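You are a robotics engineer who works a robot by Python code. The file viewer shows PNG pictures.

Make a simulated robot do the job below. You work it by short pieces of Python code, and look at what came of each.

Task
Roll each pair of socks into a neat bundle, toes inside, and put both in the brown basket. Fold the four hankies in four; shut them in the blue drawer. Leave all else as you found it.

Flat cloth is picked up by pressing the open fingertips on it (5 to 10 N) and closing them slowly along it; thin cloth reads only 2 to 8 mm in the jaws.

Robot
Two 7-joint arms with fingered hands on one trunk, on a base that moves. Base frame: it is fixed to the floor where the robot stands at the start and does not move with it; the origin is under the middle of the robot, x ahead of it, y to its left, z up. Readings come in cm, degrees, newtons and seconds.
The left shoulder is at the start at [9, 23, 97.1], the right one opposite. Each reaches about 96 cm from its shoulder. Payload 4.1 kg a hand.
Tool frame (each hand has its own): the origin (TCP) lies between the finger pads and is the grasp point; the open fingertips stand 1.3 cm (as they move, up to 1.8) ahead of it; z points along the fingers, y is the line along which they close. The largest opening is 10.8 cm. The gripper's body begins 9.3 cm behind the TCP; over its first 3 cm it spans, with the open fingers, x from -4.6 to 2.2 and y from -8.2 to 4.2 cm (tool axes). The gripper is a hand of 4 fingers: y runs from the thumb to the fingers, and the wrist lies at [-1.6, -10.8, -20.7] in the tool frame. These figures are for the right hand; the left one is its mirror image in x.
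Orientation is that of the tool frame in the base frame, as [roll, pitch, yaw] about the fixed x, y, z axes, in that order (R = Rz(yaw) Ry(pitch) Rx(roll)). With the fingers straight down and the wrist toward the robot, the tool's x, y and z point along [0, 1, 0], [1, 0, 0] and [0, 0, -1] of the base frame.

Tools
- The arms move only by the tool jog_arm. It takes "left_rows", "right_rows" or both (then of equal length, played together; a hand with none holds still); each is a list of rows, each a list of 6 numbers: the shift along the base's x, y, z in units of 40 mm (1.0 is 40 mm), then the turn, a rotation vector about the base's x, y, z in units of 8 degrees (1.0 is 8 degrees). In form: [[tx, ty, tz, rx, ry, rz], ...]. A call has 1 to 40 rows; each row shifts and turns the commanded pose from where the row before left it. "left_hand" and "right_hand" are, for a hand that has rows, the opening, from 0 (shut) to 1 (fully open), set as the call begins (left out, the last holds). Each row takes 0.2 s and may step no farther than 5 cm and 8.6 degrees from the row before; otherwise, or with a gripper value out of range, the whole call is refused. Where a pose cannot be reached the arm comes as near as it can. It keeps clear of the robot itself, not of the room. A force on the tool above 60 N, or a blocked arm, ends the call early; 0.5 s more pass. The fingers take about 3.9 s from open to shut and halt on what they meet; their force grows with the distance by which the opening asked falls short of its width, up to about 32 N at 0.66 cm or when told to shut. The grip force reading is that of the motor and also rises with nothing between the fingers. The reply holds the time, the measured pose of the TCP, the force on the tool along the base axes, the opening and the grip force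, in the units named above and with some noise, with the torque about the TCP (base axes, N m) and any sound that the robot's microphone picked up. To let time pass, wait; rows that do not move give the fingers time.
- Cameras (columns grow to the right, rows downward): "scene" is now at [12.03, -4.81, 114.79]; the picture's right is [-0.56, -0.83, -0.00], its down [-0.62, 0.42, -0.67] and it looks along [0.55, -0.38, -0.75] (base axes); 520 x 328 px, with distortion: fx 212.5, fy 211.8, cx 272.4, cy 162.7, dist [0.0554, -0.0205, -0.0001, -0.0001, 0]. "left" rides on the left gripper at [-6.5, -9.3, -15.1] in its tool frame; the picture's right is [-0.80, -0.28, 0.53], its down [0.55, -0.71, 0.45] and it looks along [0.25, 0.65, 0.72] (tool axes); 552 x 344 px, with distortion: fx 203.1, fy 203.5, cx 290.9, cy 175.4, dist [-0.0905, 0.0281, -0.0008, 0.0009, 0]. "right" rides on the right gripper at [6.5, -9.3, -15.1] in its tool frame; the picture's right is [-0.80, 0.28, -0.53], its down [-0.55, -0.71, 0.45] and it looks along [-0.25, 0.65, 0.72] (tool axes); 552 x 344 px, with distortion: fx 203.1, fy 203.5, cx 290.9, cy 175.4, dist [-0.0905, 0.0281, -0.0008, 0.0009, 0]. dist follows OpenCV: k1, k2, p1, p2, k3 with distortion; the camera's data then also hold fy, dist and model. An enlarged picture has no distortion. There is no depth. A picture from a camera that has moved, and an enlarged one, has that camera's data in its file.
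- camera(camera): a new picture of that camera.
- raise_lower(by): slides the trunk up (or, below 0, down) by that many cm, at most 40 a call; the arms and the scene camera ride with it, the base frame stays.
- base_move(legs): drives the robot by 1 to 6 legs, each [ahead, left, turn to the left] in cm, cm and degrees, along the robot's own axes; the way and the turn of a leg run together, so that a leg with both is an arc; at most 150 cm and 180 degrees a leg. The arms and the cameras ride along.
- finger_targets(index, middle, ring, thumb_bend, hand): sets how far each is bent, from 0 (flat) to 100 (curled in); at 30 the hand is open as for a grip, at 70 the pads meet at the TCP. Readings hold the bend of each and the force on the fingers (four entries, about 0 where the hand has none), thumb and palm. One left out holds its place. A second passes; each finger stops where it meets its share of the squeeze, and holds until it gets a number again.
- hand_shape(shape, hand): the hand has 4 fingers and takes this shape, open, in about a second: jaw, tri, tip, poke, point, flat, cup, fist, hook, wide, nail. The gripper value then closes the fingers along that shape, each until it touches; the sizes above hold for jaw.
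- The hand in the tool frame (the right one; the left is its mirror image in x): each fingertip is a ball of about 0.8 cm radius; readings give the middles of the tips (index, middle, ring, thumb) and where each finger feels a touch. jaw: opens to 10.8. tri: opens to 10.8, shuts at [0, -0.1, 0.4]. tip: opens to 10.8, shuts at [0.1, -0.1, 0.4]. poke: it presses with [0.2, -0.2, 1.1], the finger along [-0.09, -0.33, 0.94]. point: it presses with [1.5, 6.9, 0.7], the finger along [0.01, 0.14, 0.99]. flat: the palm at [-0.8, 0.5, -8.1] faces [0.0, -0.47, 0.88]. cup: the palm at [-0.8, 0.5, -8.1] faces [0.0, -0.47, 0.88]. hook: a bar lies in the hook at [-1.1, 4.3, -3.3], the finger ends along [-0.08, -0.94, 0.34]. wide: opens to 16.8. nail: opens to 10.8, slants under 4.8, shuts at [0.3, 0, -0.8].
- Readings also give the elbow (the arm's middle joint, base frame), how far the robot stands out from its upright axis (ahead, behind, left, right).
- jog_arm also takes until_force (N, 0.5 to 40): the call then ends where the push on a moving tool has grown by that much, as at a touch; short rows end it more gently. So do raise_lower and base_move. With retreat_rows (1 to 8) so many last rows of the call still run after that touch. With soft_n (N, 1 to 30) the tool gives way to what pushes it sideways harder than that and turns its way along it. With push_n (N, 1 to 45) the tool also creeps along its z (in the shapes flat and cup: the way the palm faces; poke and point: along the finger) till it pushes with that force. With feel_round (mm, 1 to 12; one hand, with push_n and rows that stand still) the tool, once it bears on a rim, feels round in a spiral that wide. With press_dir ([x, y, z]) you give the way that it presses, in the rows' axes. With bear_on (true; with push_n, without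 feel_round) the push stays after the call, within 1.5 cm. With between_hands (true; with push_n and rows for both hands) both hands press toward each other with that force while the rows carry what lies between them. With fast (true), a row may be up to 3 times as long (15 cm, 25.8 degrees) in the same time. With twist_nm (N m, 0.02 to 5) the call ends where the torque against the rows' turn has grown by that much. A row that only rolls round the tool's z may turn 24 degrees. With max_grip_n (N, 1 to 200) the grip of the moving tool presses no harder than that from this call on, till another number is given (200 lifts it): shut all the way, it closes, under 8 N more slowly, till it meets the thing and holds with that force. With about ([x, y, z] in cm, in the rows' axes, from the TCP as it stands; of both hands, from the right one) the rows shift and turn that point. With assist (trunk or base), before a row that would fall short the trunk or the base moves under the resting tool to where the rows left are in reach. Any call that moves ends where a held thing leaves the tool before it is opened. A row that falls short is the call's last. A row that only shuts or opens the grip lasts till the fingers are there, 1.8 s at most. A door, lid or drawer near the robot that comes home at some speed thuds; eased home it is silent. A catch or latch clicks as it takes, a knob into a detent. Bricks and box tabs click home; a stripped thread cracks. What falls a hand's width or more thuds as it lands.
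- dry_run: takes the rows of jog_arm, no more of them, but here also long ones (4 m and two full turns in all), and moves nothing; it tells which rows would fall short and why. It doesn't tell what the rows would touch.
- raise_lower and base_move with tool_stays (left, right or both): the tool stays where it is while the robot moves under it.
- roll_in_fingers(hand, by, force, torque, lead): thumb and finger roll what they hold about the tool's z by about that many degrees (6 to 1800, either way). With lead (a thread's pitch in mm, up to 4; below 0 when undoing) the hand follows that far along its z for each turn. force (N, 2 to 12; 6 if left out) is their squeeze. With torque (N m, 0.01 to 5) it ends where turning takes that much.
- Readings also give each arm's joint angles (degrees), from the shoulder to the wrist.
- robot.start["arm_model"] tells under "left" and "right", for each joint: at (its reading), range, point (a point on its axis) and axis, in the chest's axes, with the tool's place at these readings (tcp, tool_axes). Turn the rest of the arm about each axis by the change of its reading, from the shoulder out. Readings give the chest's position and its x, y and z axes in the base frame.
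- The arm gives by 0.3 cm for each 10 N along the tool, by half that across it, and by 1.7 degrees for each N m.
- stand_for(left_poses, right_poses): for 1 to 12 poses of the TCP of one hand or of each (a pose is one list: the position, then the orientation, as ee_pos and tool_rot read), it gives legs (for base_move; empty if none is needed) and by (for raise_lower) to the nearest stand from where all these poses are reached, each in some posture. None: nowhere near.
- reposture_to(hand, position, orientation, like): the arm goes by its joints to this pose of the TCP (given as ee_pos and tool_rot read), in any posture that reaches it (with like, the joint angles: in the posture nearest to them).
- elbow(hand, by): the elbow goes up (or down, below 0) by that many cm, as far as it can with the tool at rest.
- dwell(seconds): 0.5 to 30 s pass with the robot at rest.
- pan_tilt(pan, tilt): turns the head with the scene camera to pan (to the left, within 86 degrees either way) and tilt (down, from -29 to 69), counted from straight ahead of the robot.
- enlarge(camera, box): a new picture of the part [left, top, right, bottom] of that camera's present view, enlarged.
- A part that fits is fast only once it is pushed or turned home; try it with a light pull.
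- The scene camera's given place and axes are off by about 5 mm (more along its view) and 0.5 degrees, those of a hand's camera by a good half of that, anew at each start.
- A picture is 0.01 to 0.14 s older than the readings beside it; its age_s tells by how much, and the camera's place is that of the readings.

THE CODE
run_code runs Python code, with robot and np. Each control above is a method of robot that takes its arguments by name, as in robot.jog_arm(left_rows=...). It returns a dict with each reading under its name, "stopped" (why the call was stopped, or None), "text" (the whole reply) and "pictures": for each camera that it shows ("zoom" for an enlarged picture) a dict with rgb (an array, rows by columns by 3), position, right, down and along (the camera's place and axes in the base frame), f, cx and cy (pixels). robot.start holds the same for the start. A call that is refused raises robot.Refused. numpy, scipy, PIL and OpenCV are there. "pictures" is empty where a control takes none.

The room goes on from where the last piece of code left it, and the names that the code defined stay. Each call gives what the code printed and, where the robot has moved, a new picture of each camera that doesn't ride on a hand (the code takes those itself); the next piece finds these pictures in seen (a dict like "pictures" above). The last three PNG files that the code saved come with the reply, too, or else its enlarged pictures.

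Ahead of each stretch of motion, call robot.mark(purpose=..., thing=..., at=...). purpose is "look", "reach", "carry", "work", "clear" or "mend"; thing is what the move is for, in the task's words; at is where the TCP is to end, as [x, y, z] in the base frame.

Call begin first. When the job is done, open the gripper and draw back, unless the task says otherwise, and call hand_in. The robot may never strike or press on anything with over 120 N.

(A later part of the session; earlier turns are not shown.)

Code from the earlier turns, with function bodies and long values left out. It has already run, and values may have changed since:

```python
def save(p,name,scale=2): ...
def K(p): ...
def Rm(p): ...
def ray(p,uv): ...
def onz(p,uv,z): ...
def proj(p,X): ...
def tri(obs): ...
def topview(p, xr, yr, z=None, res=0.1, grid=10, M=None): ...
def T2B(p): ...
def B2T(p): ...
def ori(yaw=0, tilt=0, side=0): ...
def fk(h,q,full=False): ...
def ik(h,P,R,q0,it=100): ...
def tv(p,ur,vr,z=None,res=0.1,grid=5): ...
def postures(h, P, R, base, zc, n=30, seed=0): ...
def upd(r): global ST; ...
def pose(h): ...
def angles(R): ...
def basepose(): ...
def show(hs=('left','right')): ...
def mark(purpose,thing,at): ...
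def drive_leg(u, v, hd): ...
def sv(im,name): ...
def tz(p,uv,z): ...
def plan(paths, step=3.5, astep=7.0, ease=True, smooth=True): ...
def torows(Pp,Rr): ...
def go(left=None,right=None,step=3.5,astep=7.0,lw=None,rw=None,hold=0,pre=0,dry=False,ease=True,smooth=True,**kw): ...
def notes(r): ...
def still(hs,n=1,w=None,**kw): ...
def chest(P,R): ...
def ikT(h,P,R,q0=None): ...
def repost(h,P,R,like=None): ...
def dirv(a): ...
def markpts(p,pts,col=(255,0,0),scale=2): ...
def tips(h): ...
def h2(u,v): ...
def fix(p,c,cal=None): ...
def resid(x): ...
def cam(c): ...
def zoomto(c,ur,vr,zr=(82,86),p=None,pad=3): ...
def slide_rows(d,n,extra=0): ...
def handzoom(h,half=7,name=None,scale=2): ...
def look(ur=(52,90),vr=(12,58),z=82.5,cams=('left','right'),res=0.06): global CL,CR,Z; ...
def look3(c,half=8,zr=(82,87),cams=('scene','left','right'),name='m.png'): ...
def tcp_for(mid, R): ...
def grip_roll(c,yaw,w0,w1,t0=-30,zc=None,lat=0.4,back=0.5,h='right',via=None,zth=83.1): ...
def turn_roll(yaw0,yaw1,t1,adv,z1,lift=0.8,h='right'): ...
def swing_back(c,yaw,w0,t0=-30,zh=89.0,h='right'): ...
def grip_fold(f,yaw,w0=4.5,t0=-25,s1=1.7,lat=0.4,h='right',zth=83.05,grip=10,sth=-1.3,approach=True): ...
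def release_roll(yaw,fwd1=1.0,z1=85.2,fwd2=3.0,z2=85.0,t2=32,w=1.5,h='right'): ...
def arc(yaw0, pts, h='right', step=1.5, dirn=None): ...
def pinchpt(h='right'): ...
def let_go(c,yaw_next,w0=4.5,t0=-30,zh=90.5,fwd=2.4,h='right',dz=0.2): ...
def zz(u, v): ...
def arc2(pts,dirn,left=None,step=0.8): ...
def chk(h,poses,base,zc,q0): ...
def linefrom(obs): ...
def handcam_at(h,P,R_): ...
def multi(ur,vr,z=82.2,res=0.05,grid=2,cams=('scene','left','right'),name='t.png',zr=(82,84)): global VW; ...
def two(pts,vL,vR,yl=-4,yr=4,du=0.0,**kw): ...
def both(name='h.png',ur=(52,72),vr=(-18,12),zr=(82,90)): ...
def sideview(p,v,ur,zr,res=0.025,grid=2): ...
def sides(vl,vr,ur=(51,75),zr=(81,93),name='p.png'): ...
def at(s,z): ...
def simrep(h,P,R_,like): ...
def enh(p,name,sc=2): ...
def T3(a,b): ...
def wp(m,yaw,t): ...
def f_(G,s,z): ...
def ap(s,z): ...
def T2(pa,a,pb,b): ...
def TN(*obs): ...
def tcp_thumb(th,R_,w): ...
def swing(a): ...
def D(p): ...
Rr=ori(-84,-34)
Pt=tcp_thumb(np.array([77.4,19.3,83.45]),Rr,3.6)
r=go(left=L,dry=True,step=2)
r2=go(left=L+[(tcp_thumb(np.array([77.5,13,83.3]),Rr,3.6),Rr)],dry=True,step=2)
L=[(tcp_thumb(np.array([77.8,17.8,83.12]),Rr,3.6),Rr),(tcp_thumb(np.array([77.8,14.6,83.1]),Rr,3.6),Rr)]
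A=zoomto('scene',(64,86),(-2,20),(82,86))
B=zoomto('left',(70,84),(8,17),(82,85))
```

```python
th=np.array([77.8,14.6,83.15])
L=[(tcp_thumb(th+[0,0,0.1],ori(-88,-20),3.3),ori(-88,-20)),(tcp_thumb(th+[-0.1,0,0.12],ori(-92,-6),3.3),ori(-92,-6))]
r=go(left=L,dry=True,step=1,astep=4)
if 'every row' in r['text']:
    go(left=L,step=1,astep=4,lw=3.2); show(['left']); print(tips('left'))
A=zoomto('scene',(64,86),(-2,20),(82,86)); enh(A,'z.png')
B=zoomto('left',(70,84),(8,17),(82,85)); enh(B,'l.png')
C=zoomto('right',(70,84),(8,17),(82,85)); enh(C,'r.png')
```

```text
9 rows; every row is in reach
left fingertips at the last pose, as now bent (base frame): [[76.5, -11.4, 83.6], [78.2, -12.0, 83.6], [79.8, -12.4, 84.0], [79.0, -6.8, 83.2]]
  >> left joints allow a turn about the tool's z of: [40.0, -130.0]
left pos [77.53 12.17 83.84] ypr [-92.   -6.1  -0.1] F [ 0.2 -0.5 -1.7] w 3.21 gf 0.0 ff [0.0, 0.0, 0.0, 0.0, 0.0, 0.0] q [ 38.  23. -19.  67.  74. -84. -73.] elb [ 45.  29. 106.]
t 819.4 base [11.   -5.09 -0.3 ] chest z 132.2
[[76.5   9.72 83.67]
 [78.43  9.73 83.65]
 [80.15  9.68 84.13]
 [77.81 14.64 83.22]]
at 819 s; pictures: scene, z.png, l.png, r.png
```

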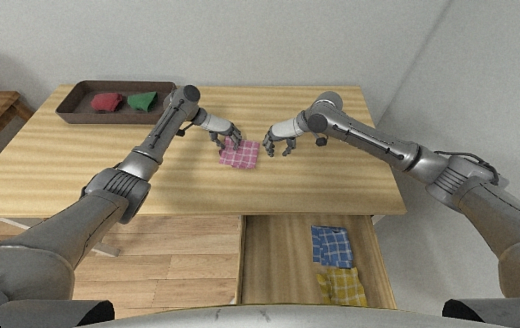

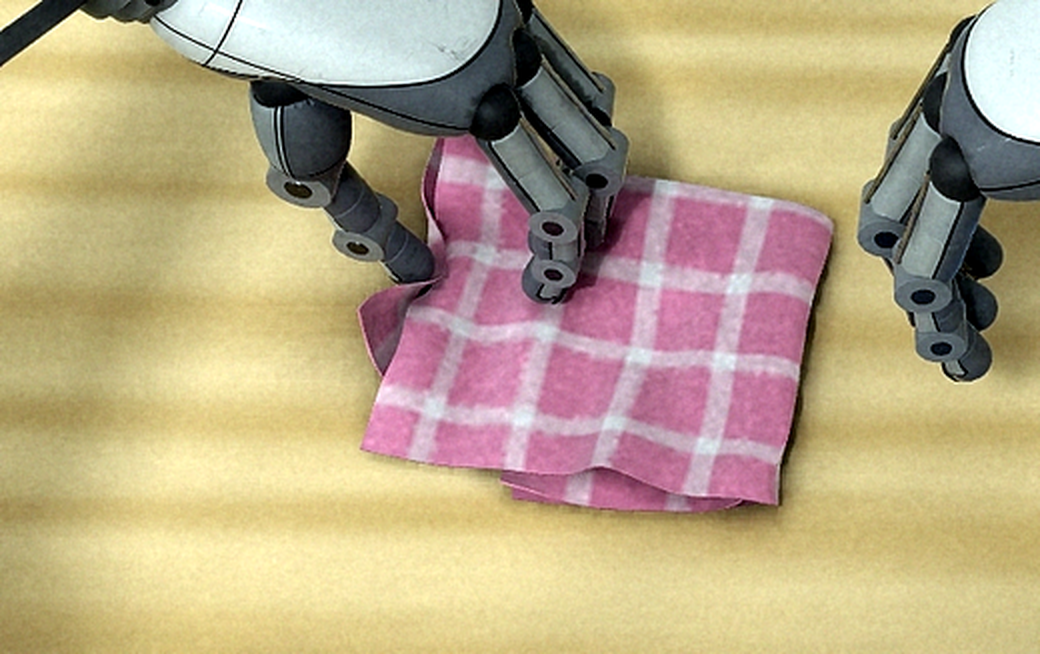

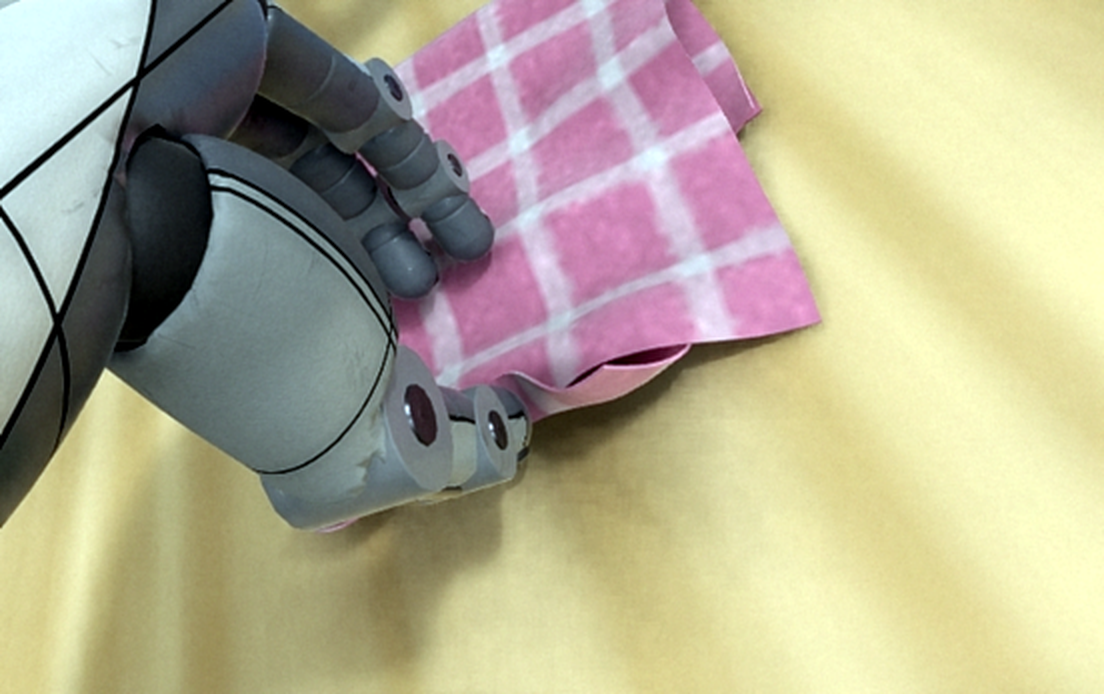

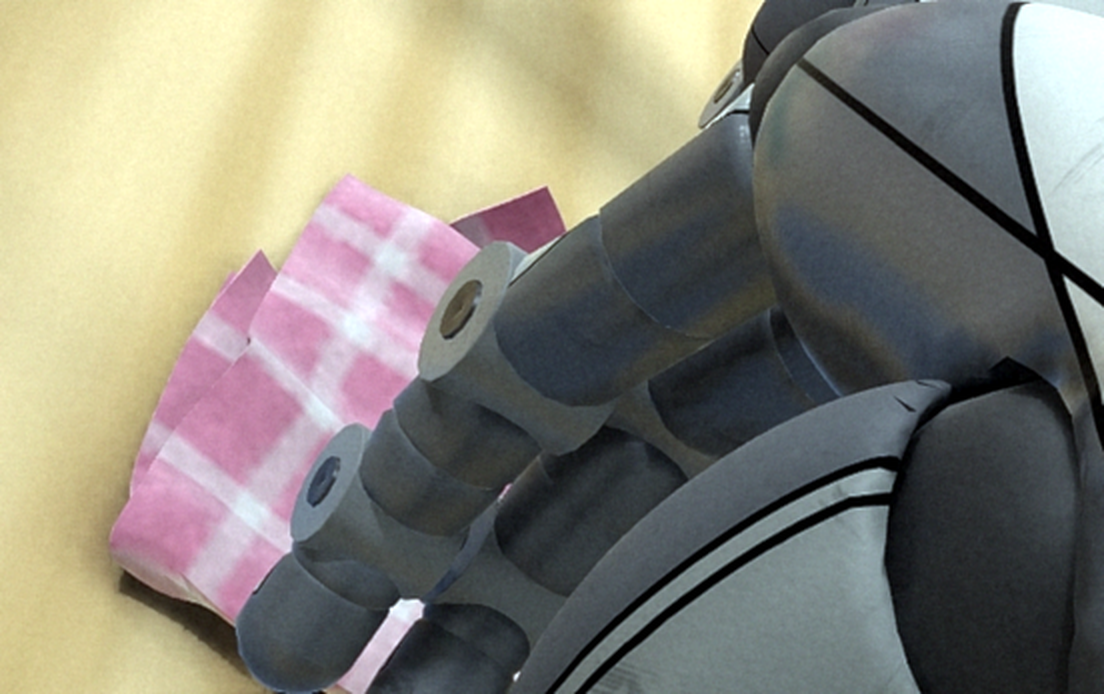

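```python
go(left=[((77.55,12.35,83.6),ori(-92,-4))],lw=2.8,step=0.3)
still(['left'],3,push_n=5); show(['left'])
r=upd(robot.jog_arm(left_rows=slide_rows(0.5*dirv(-92),6,2),left_hand=0,push_n=5,max_grip_n=10)); notes(r); show(['left'])
mark('carry','pink hankie',(43,-14,92))
P,_=pose('left')
go(left=[((77.4,P[1]-0.3,85.5),ori(-93,-3)),((77,P[1]-1.8,88.5),ori(-95,0))],step=1.2)
show(['left'])
A=zoomto('scene',(64,86),(-2,20),(82,88)); enh(A,'z.png')
p=cam('left'); save(p,'l.png',2)
C=zoomto('right',(68,84),(4,17),(82,89)); enh(C,'r.png')
```

```text
>> left joints allow a turn about the tool's z of: [40.0, -130.0]
  >> left_mean force: [-1.26, -0.04, 2.5]
  >> right_mean force: [1.71, -0.13, -0.26]
  >> left joints allow a turn about the tool's z of: [40.0, -130.0]
left pos [77.66 12.37 83.3 ] ypr [-92.   -4.1   0.2] F [-1.5  0.6  4.2] w 2.16 gf 0.6 ff [0.1, 0.0, 0.0, 0.0, 0.0, 0.0] q [ 38.  22. -20.  67.  72. -83. -73.] elb [ 45.  29. 106.]
t 821.9 base [11.   -5.09 -0.3 ] chest z 132.21
  >> left_mean force: [-0.1, 0.79, 5.47]
  >> right_mean force: [1.68, -0.14, -0.24]
  >> left joints allow a turn about the tool's z of: [40.0, -120.0]
left pos [77.61 11.86 83.13] ypr [-92.1  -4.2   0.3] F [0.1 1.1 5.5] w 1.0 gf 10.0 ff [0.0, 0.1, 0.1, 0.0, 0.0, 0.0] q [ 38.  22. -20.  67.  72. -83. -73.] elb [ 45.  29. 106.]
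t 825.0 base [11.   -5.09 -0.3 ] chest z 132.2
  >> left joints allow a turn about the tool's z of: [120.0, -140.0]
left pos [76.99  9.98 88.29] ypr [-95.1   0.   -0.5] F [-0.7 -0.8 -2. ] w 0.81 gf 9.7 ff [0.0, 0.0, 0.0, 0.1, 0.0, 0.0] q [ 40.  23. -22.  76.  70. -89. -64.] elb [ 46.  29. 107.]
t 826.7 base [11.   -5.09 -0.3 ] chest z 132.2
at 827 s; pictures: scene, z.png, l.png, r.png
```

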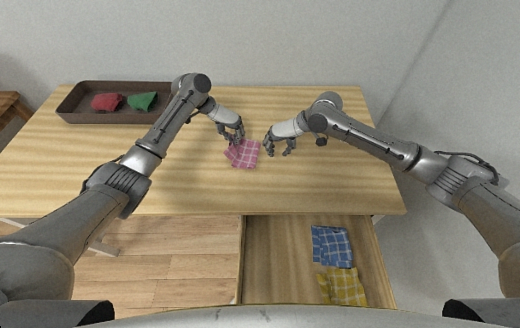

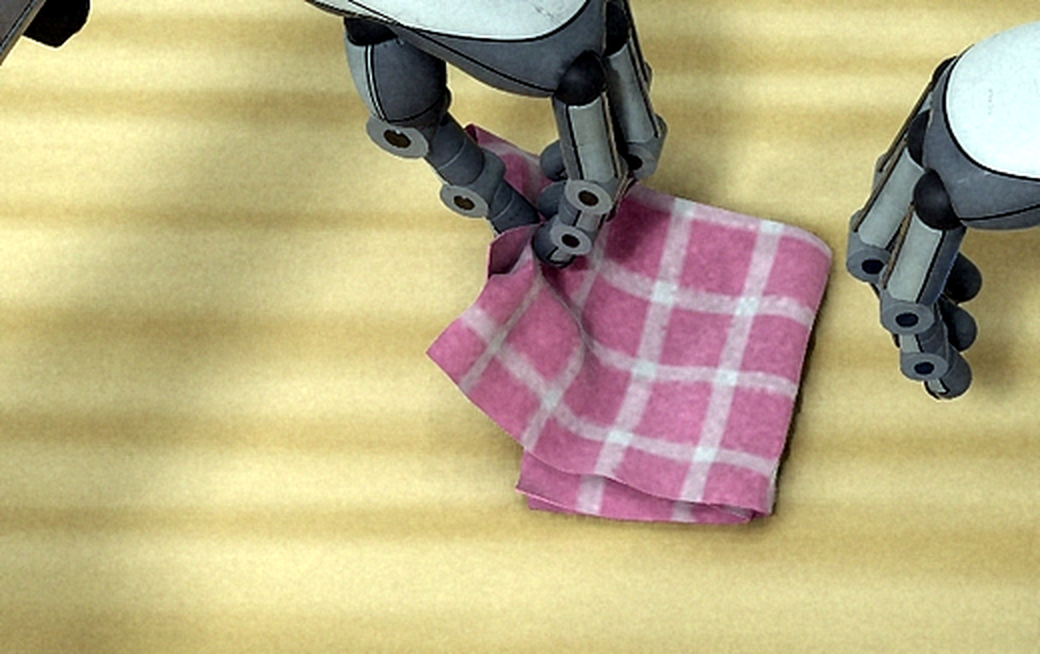

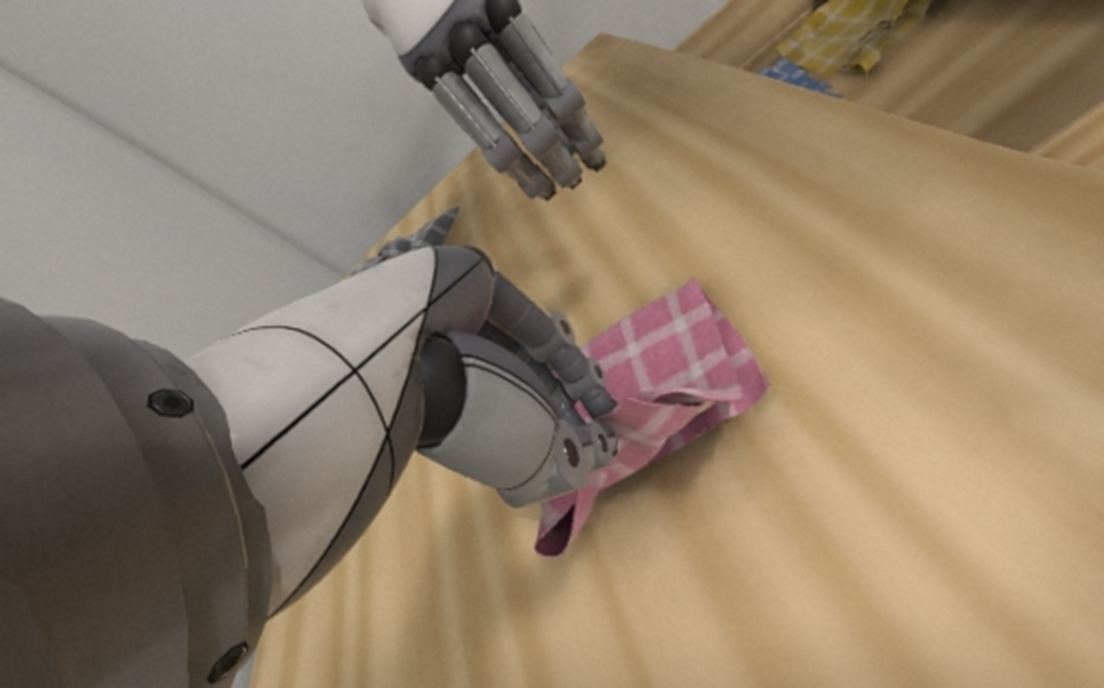

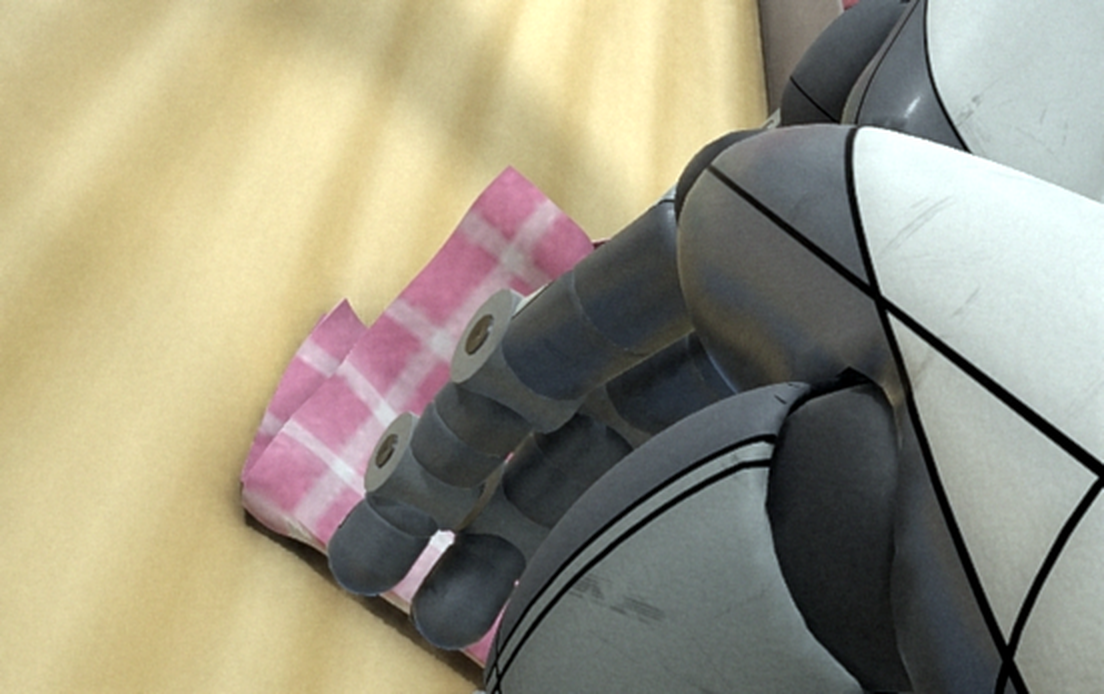

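```python
L=[((76.3,6.5,94),ori(-96,0)),((75.3,4.5,101),ori(-96,-2)),((72,3,107.5),ori(-95,-5))]
R_=[((70,-17,95),ori(58,-6)),((72,-27,98.5),ori(25,-8)),((73.5,-34,100),ori(0,-10))]
r=go(left=L,right=R_,dry=True,step=2.5)
if 'every row' in r['text']:
    go(left=L,right=R_,step=2.5); show(['left','right'])
A=zoomto('scene',(64,82),(-6,12),(82,108)); enh(A,'z.png')
p=cam('left'); save(p,'l.png',2)
p=cam('scene'); save(p,'s.png',2)
```

```text
14 rows; every row is in reach
left fingertips at the last pose, as now bent (base frame): [[68.9, -17.2, 107.3], [70.7, -17.7, 107.3], [72.4, -18.0, 107.6], [70.1, -16.0, 107.4]]
right fingertips at the last pose, as now bent (base frame): [[64.0, -52.2, 100.0], [63.5, -54.0, 100.0], [63.0, -55.6, 100.4], [59.6, -52.0, 99.3]]
  >> left joints allow a turn about the tool's z of: [150.0, -110.0]
  >> right joints allow a turn about the tool's z of: [110.0, -240.0]
left pos [ 71.94   3.   107.52] ypr [-95.1  -4.8   0.2] F [ 0.4 -1.4 -2.3] w 0.51 gf 10.0 ff [0.0, 0.1, 0.0, 0.0, 0.0, 0.0] q [ 45.  26. -18. 103.  80. -98. -36.] elb [ 48.  31. 110.]
right pos [ 73.54 -34.13 100.  ] ypr [ -0. -10.  -0.] F [ 0.2 -1.8 -0.1] w 2.75 gf 0.2 ff [0.0, 0.0, 0.0, 0.0, 0.0, 0.0] q [ 19.  42. -26. 121.  16. -77.  46.] elb [ 33. -53. 106.]
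t 830.2 base [11.   -5.09 -0.3 ] chest z 132.17
at 832 s; pictures: scene, z.png, l.png, s.png
```

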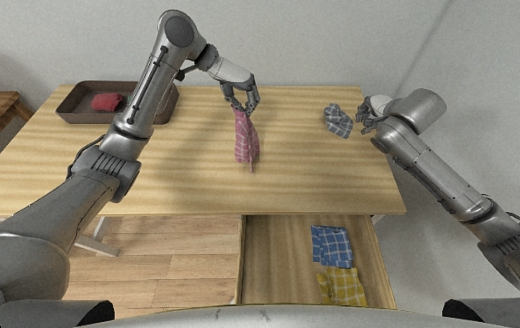

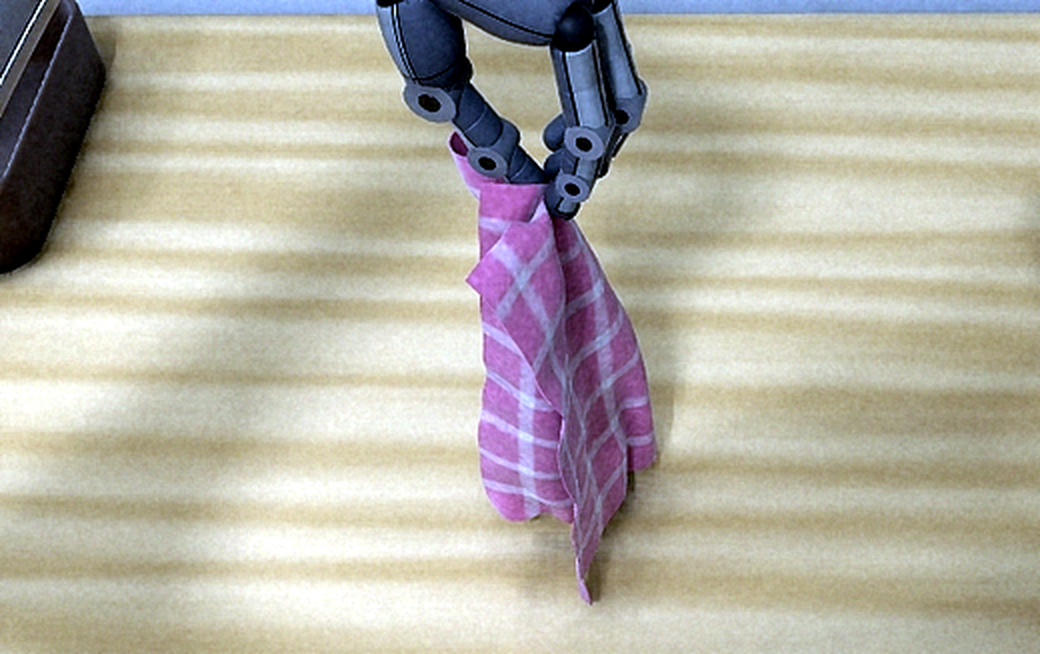

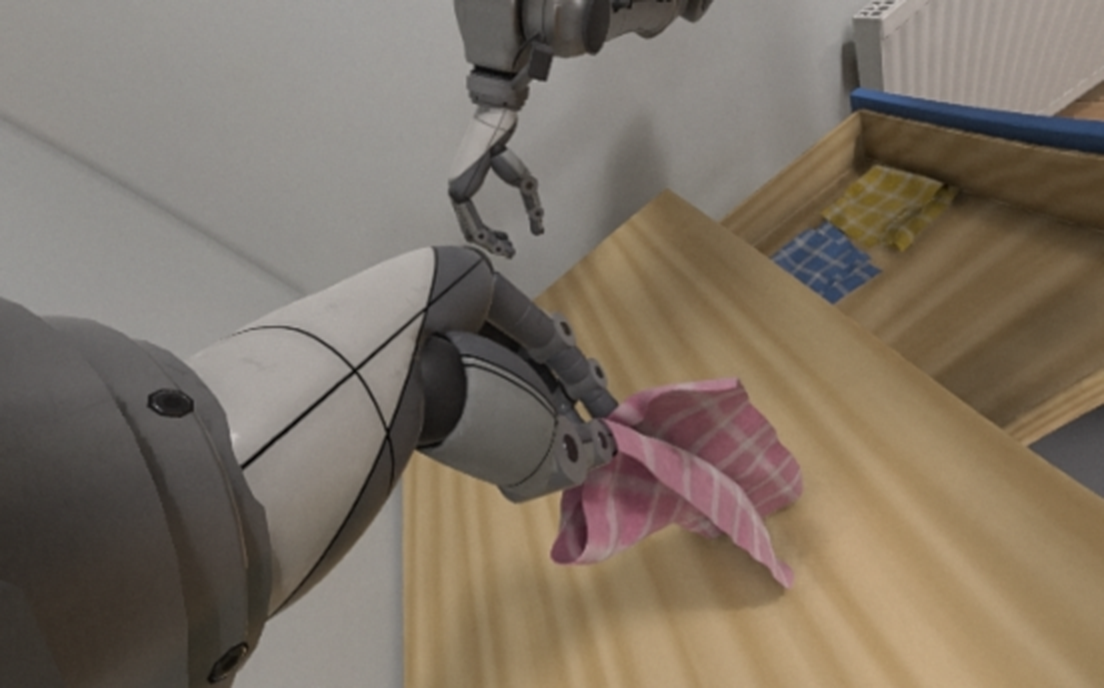

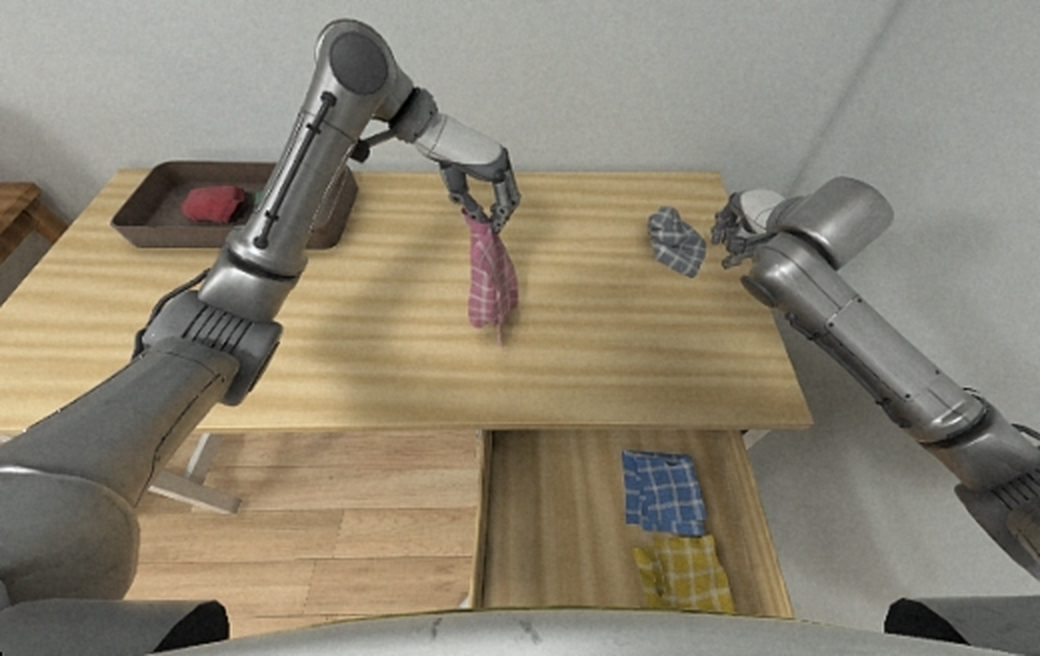

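```python
pl_=cam('left'); ps_=cam('scene')
A=zoomto('scene',(64,82),(-4,10),(82,92)); enh(A,'z.png')
B=zoomto('left',(64,80),(-3,10),(82,90)); enh(B,'l.png')
```

```text
at 833 s; pictures: z.png, l.png
```

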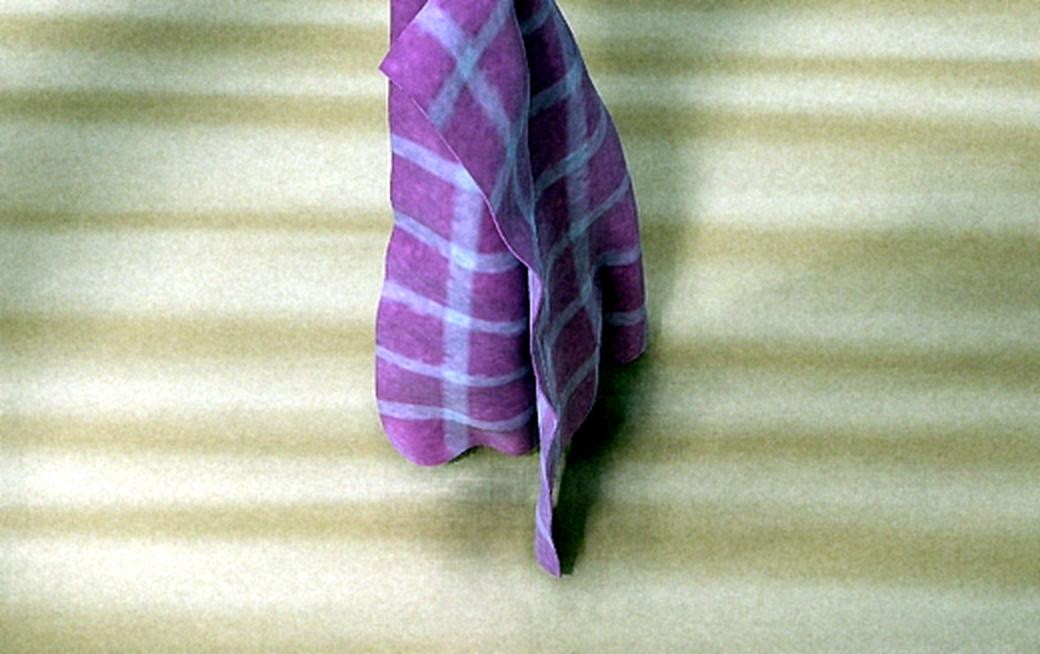

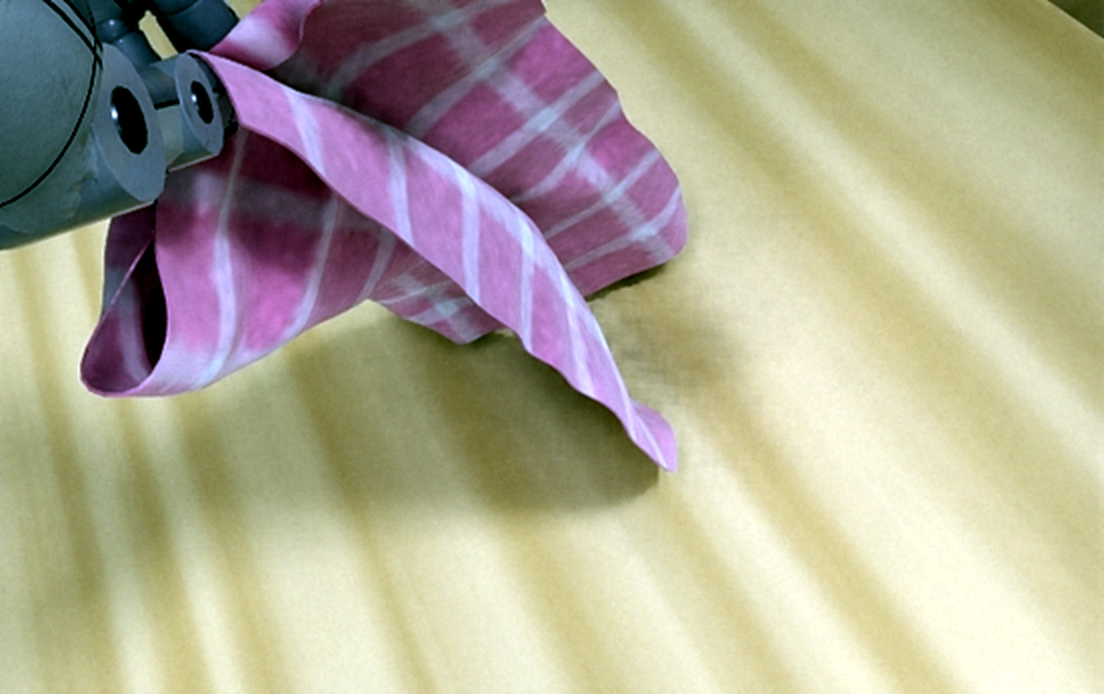

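```python
mark('work','pink hankie',(75.3,-16,94))
L=[((72.6,0,106.6),ori(-93,-2)),((73.4,-4,104.6),ori(-91,1)),((74.2,-8.5,101.3),ori(-90,3)),((74.9,-13,97.2),ori(-90,4)),((75.3,-16,94.0),ori(-90,4))]
r=go(left=L,dry=True,step=1.5)
if 'every row' in r['text']:
    go(left=L,step=1.5); show(['left','right'])
A=zoomto('scene',(64,84),(-20,6),(82,94)); enh(A,'z.png')
p=cam('left'); save(p,'l.png',2)
p=cam('right'); save(p,'r.png',2)
```

```text
17 rows; every row is in reach
left fingertips at the last pose, as now bent (base frame): [[67.1, -36.4, 93.5], [69.0, -36.7, 93.7], [70.7, -36.9, 94.0], [68.1, -35.3, 93.9]]
  >> left joints allow a turn about the tool's z of: [40.0, -110.0]
left pos [ 75.3  -16.03  94.03] ypr [-90.   4.   0.] F [-0.6  0.   0.8] w 0.51 gf 10.0 ff [0.0, 0.0, 0.0, 0.0, 0.0, 0.0] q [ 55.   9. -45.  75.  64. -76. -32.] elb [ 52.  17. 112.]
right pos [ 73.45 -34.12  99.98] ypr [  0.1 -10.   -0.1] F [ 0.1 -0.9 -0.9] w 2.75 gf 0.0 ff [0.1, 0.0, 0.1, 0.1, 0.1, 0.0] q [ 19.  42. -26. 121.  16. -77.  46.] elb [ 33. -53. 106.]
t 837.6 base [11.   -5.09 -0.3 ] chest z 132.18
at 838 s; pictures: scene, z.png, l.png, r.png
```

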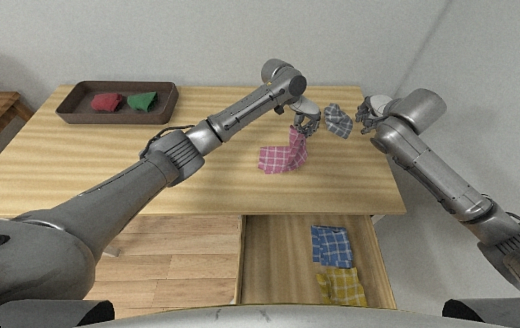

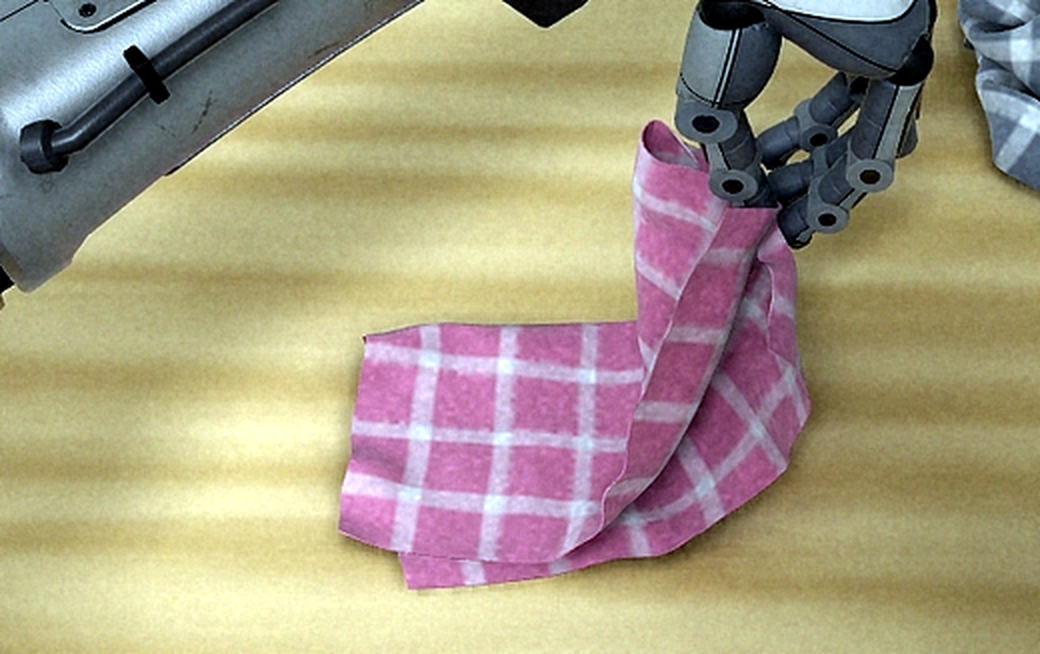

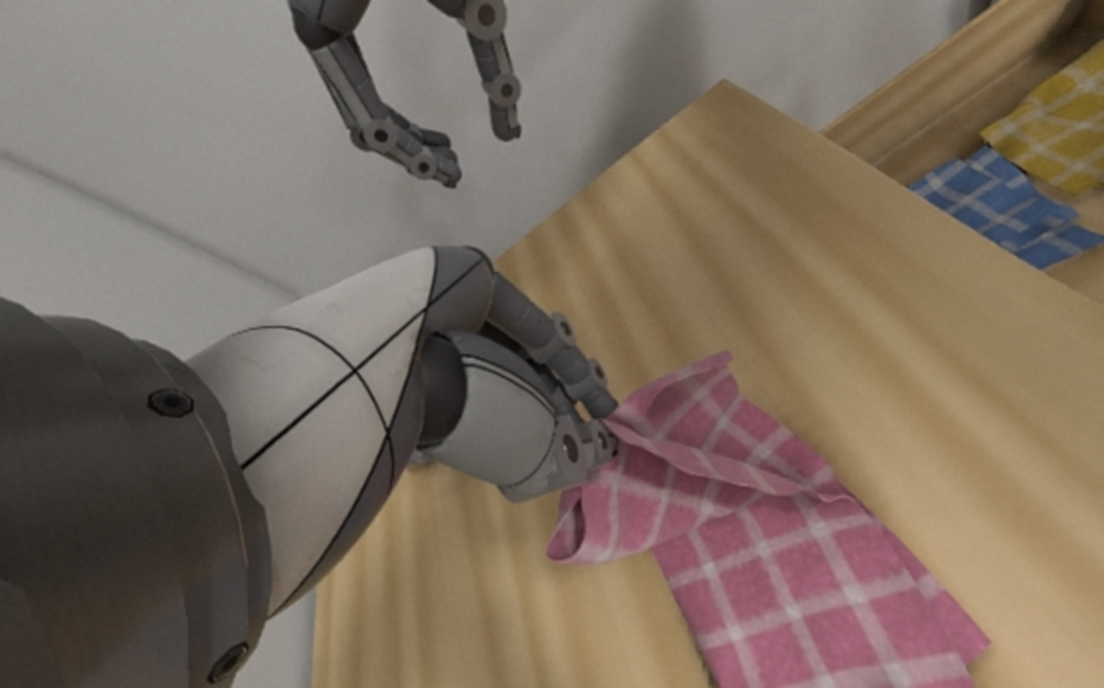

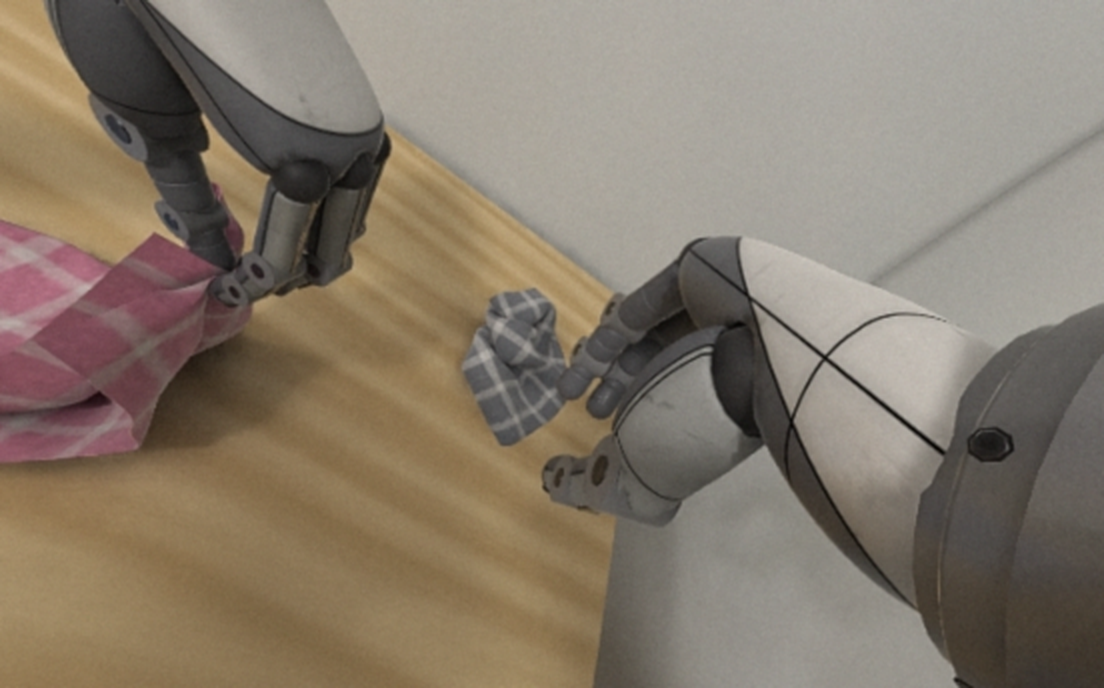

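```python
L=[((75.3,-18.8,91.8),ori(-88,6)),((75.3,-21.3,88.5),ori(-85,9)),((75.3,-23.0,85.2),ori(-82,10))]
R_=[((76,-37.5,102),ori(0,-10)),((78,-40,103.5),ori(0,-10)),((79,-41,104),ori(0,-10))]
r=go(left=L,right=R_,dry=True,step=1.3)
if 'every row' in r['text']:
    go(left=L,right=R_,step=1.3); show(['left','right'])
A=zoomto('scene',(64,84),(-27,3),(82,86)); enh(A,'z.png')
p=cam('left'); save(p,'l.png',2)
p=cam('right'); save(p,'r.png',2)
```

```text
11 rows; every row is in reach
left fingertips at the last pose, as now bent (base frame): [[65.4, -43.3, 84.6], [67.3, -43.2, 84.7], [69.0, -43.3, 85.1], [66.2, -42.0, 85.1]]
right fingertips at the last pose, as now bent (base frame): [[67.5, -60.3, 104.0], [67.0, -62.1, 104.0], [66.5, -63.7, 104.4], [63.1, -60.1, 103.3]]
  >> left joints allow a turn about the tool's z of: [10.0, -80.0]
  >> right joints allow a turn about the tool's z of: [200.0, -210.0]
left pos [ 75.39 -23.01  85.13] ypr [-82.1   9.9   0.1] F [-1.2 -1.6  0.3] w 0.51 gf 9.8 ff [0.0, 0.0, 0.0, 0.0, 0.1, 0.0] q [ 62.  -2. -61.  51.  65. -59. -26.] elb [ 52.   8. 114.]
right pos [ 79.05 -40.85 103.99] ypr [  0.1 -10.   -0.1] F [ 2.9 -0.2  0.6] w 2.75 gf 0.0 ff [0.0, 0.1, 0.1, 0.1, 0.0, 0.0] q [ 25.  48. -21. 112.  28. -73.  39.] elb [ 36. -55. 110.]
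t 841.1 base [11.   -5.09 -0.3 ] chest z 132.15
at 841 s; pictures: scene, z.png, l.png, r.png
```

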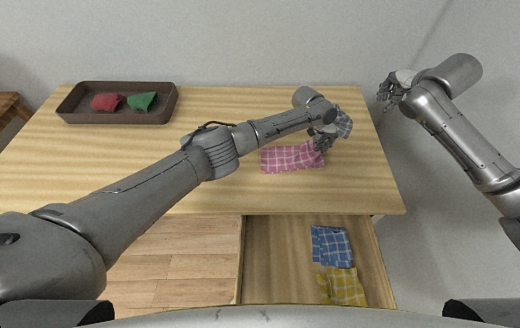

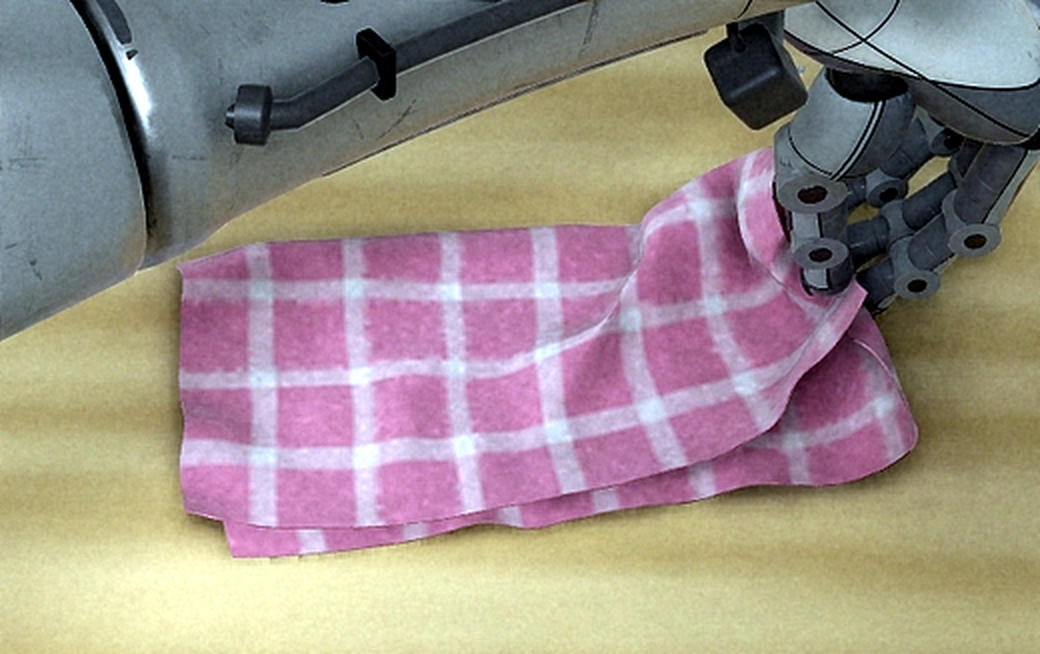

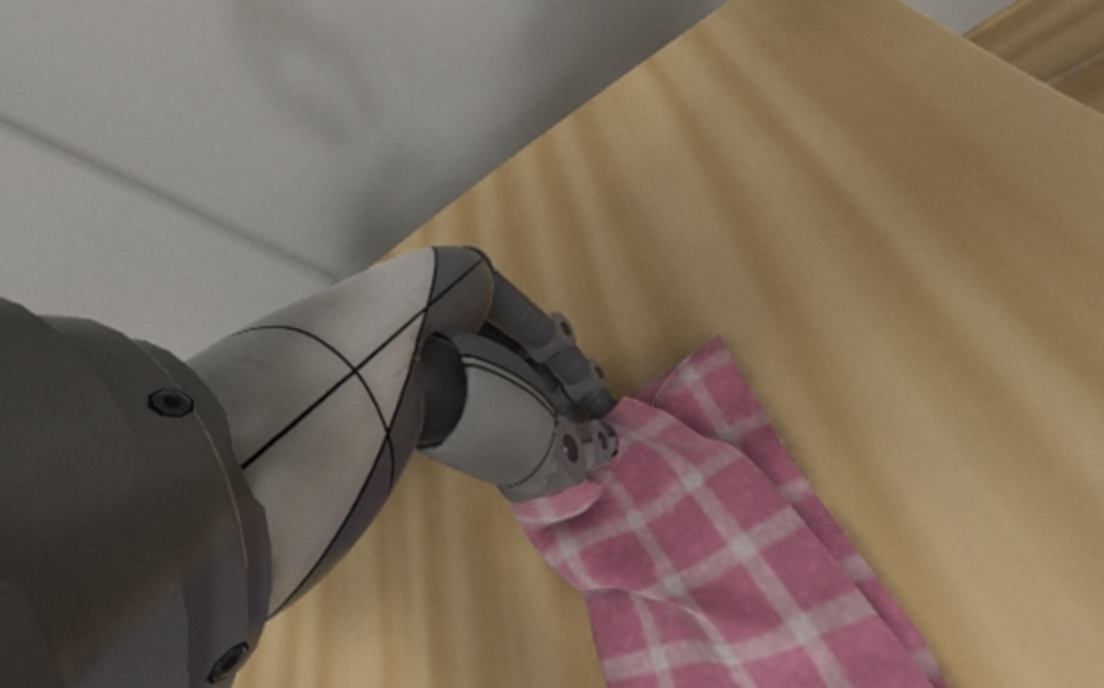

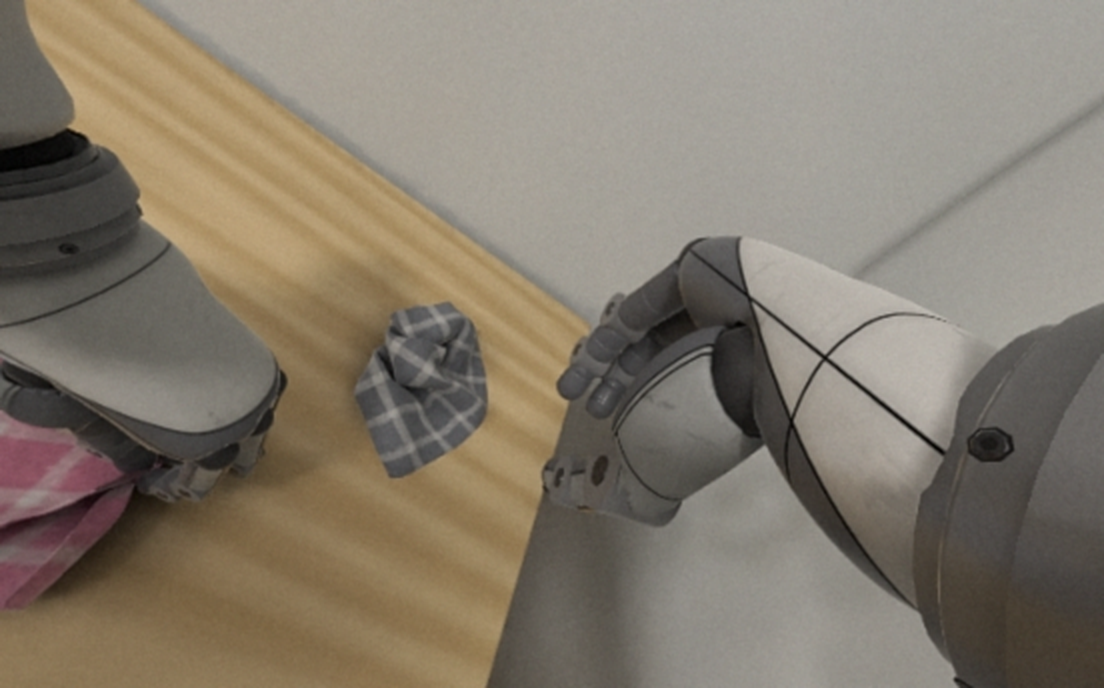

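```python
go(left=[((74.6,-23.6,84.5),ori(-84,8))],step=0.5)
still(['left'],3,w=2.8)
mark('clear','pink hankie',(71,-27,90))
L=[((73.3,-25.2,84.3),ori(-88,6)),((71.6,-27.2,84.3),ori(-90,4)),((70.6,-28.6,85.5),ori(-90,3)),((70.5,-28,89.5),ori(-88,0))]
r=go(left=L,dry=True,step=1.2)
if 'every row' in r['text']:
    go(left=L,step=1.2); show(['left','right'])
A=zoomto('scene',(64,84),(-30,3),(82,86)); enh(A,'z.png')
multi((62,88),(-32,4),res=0.06)
p=cam('left'); save(p,'l.png',2)
```

```text
>> left joints allow a turn about the tool's z of: [10.0, -80.0]
  >> left_mean force: [-0.04, -0.83, -0.81]
  >> right_mean force: [1.98, -0.81, 0.12]
  >> left joints allow a turn about the tool's z of: [10.0, -90.0]
11 rows; every row is in reach
left fingertips at the last pose, as now bent (base frame): [[59.0, -47.8, 89.1], [60.8, -48.2, 89.1], [62.5, -48.7, 89.5], [61.0, -43.7, 89.2]]
  >> left joints allow a turn about the tool's z of: [30.0, -100.0]
left pos [ 70.46 -28.05  89.5 ] ypr [-88.3  -0.1   0.1] F [-1.3 -2.3 -2.8] w 2.62 gf 0.0 ff [0.0, 0.0, 0.0, 0.0, 0.0, 0.1] q [ 66.   5. -74.  69.  75. -48. -18.] elb [ 54.  12. 117.]
right pos [ 79.05 -40.83 103.97] ypr [  0.1 -10.   -0.1] F [ 2.3  0.1 -0.2] w 2.75 gf 0.1 ff [0.0, 0.0, 0.0, 0.1, 0.0, 0.0] q [ 25.  48. -21. 112.  28. -73.  39.] elb [ 36. -55. 110.]
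t 847.1 base [11.   -5.09 -0.3 ] chest z 132.18
at 847 s; pictures: scene, z.png, t.png, l.png
```

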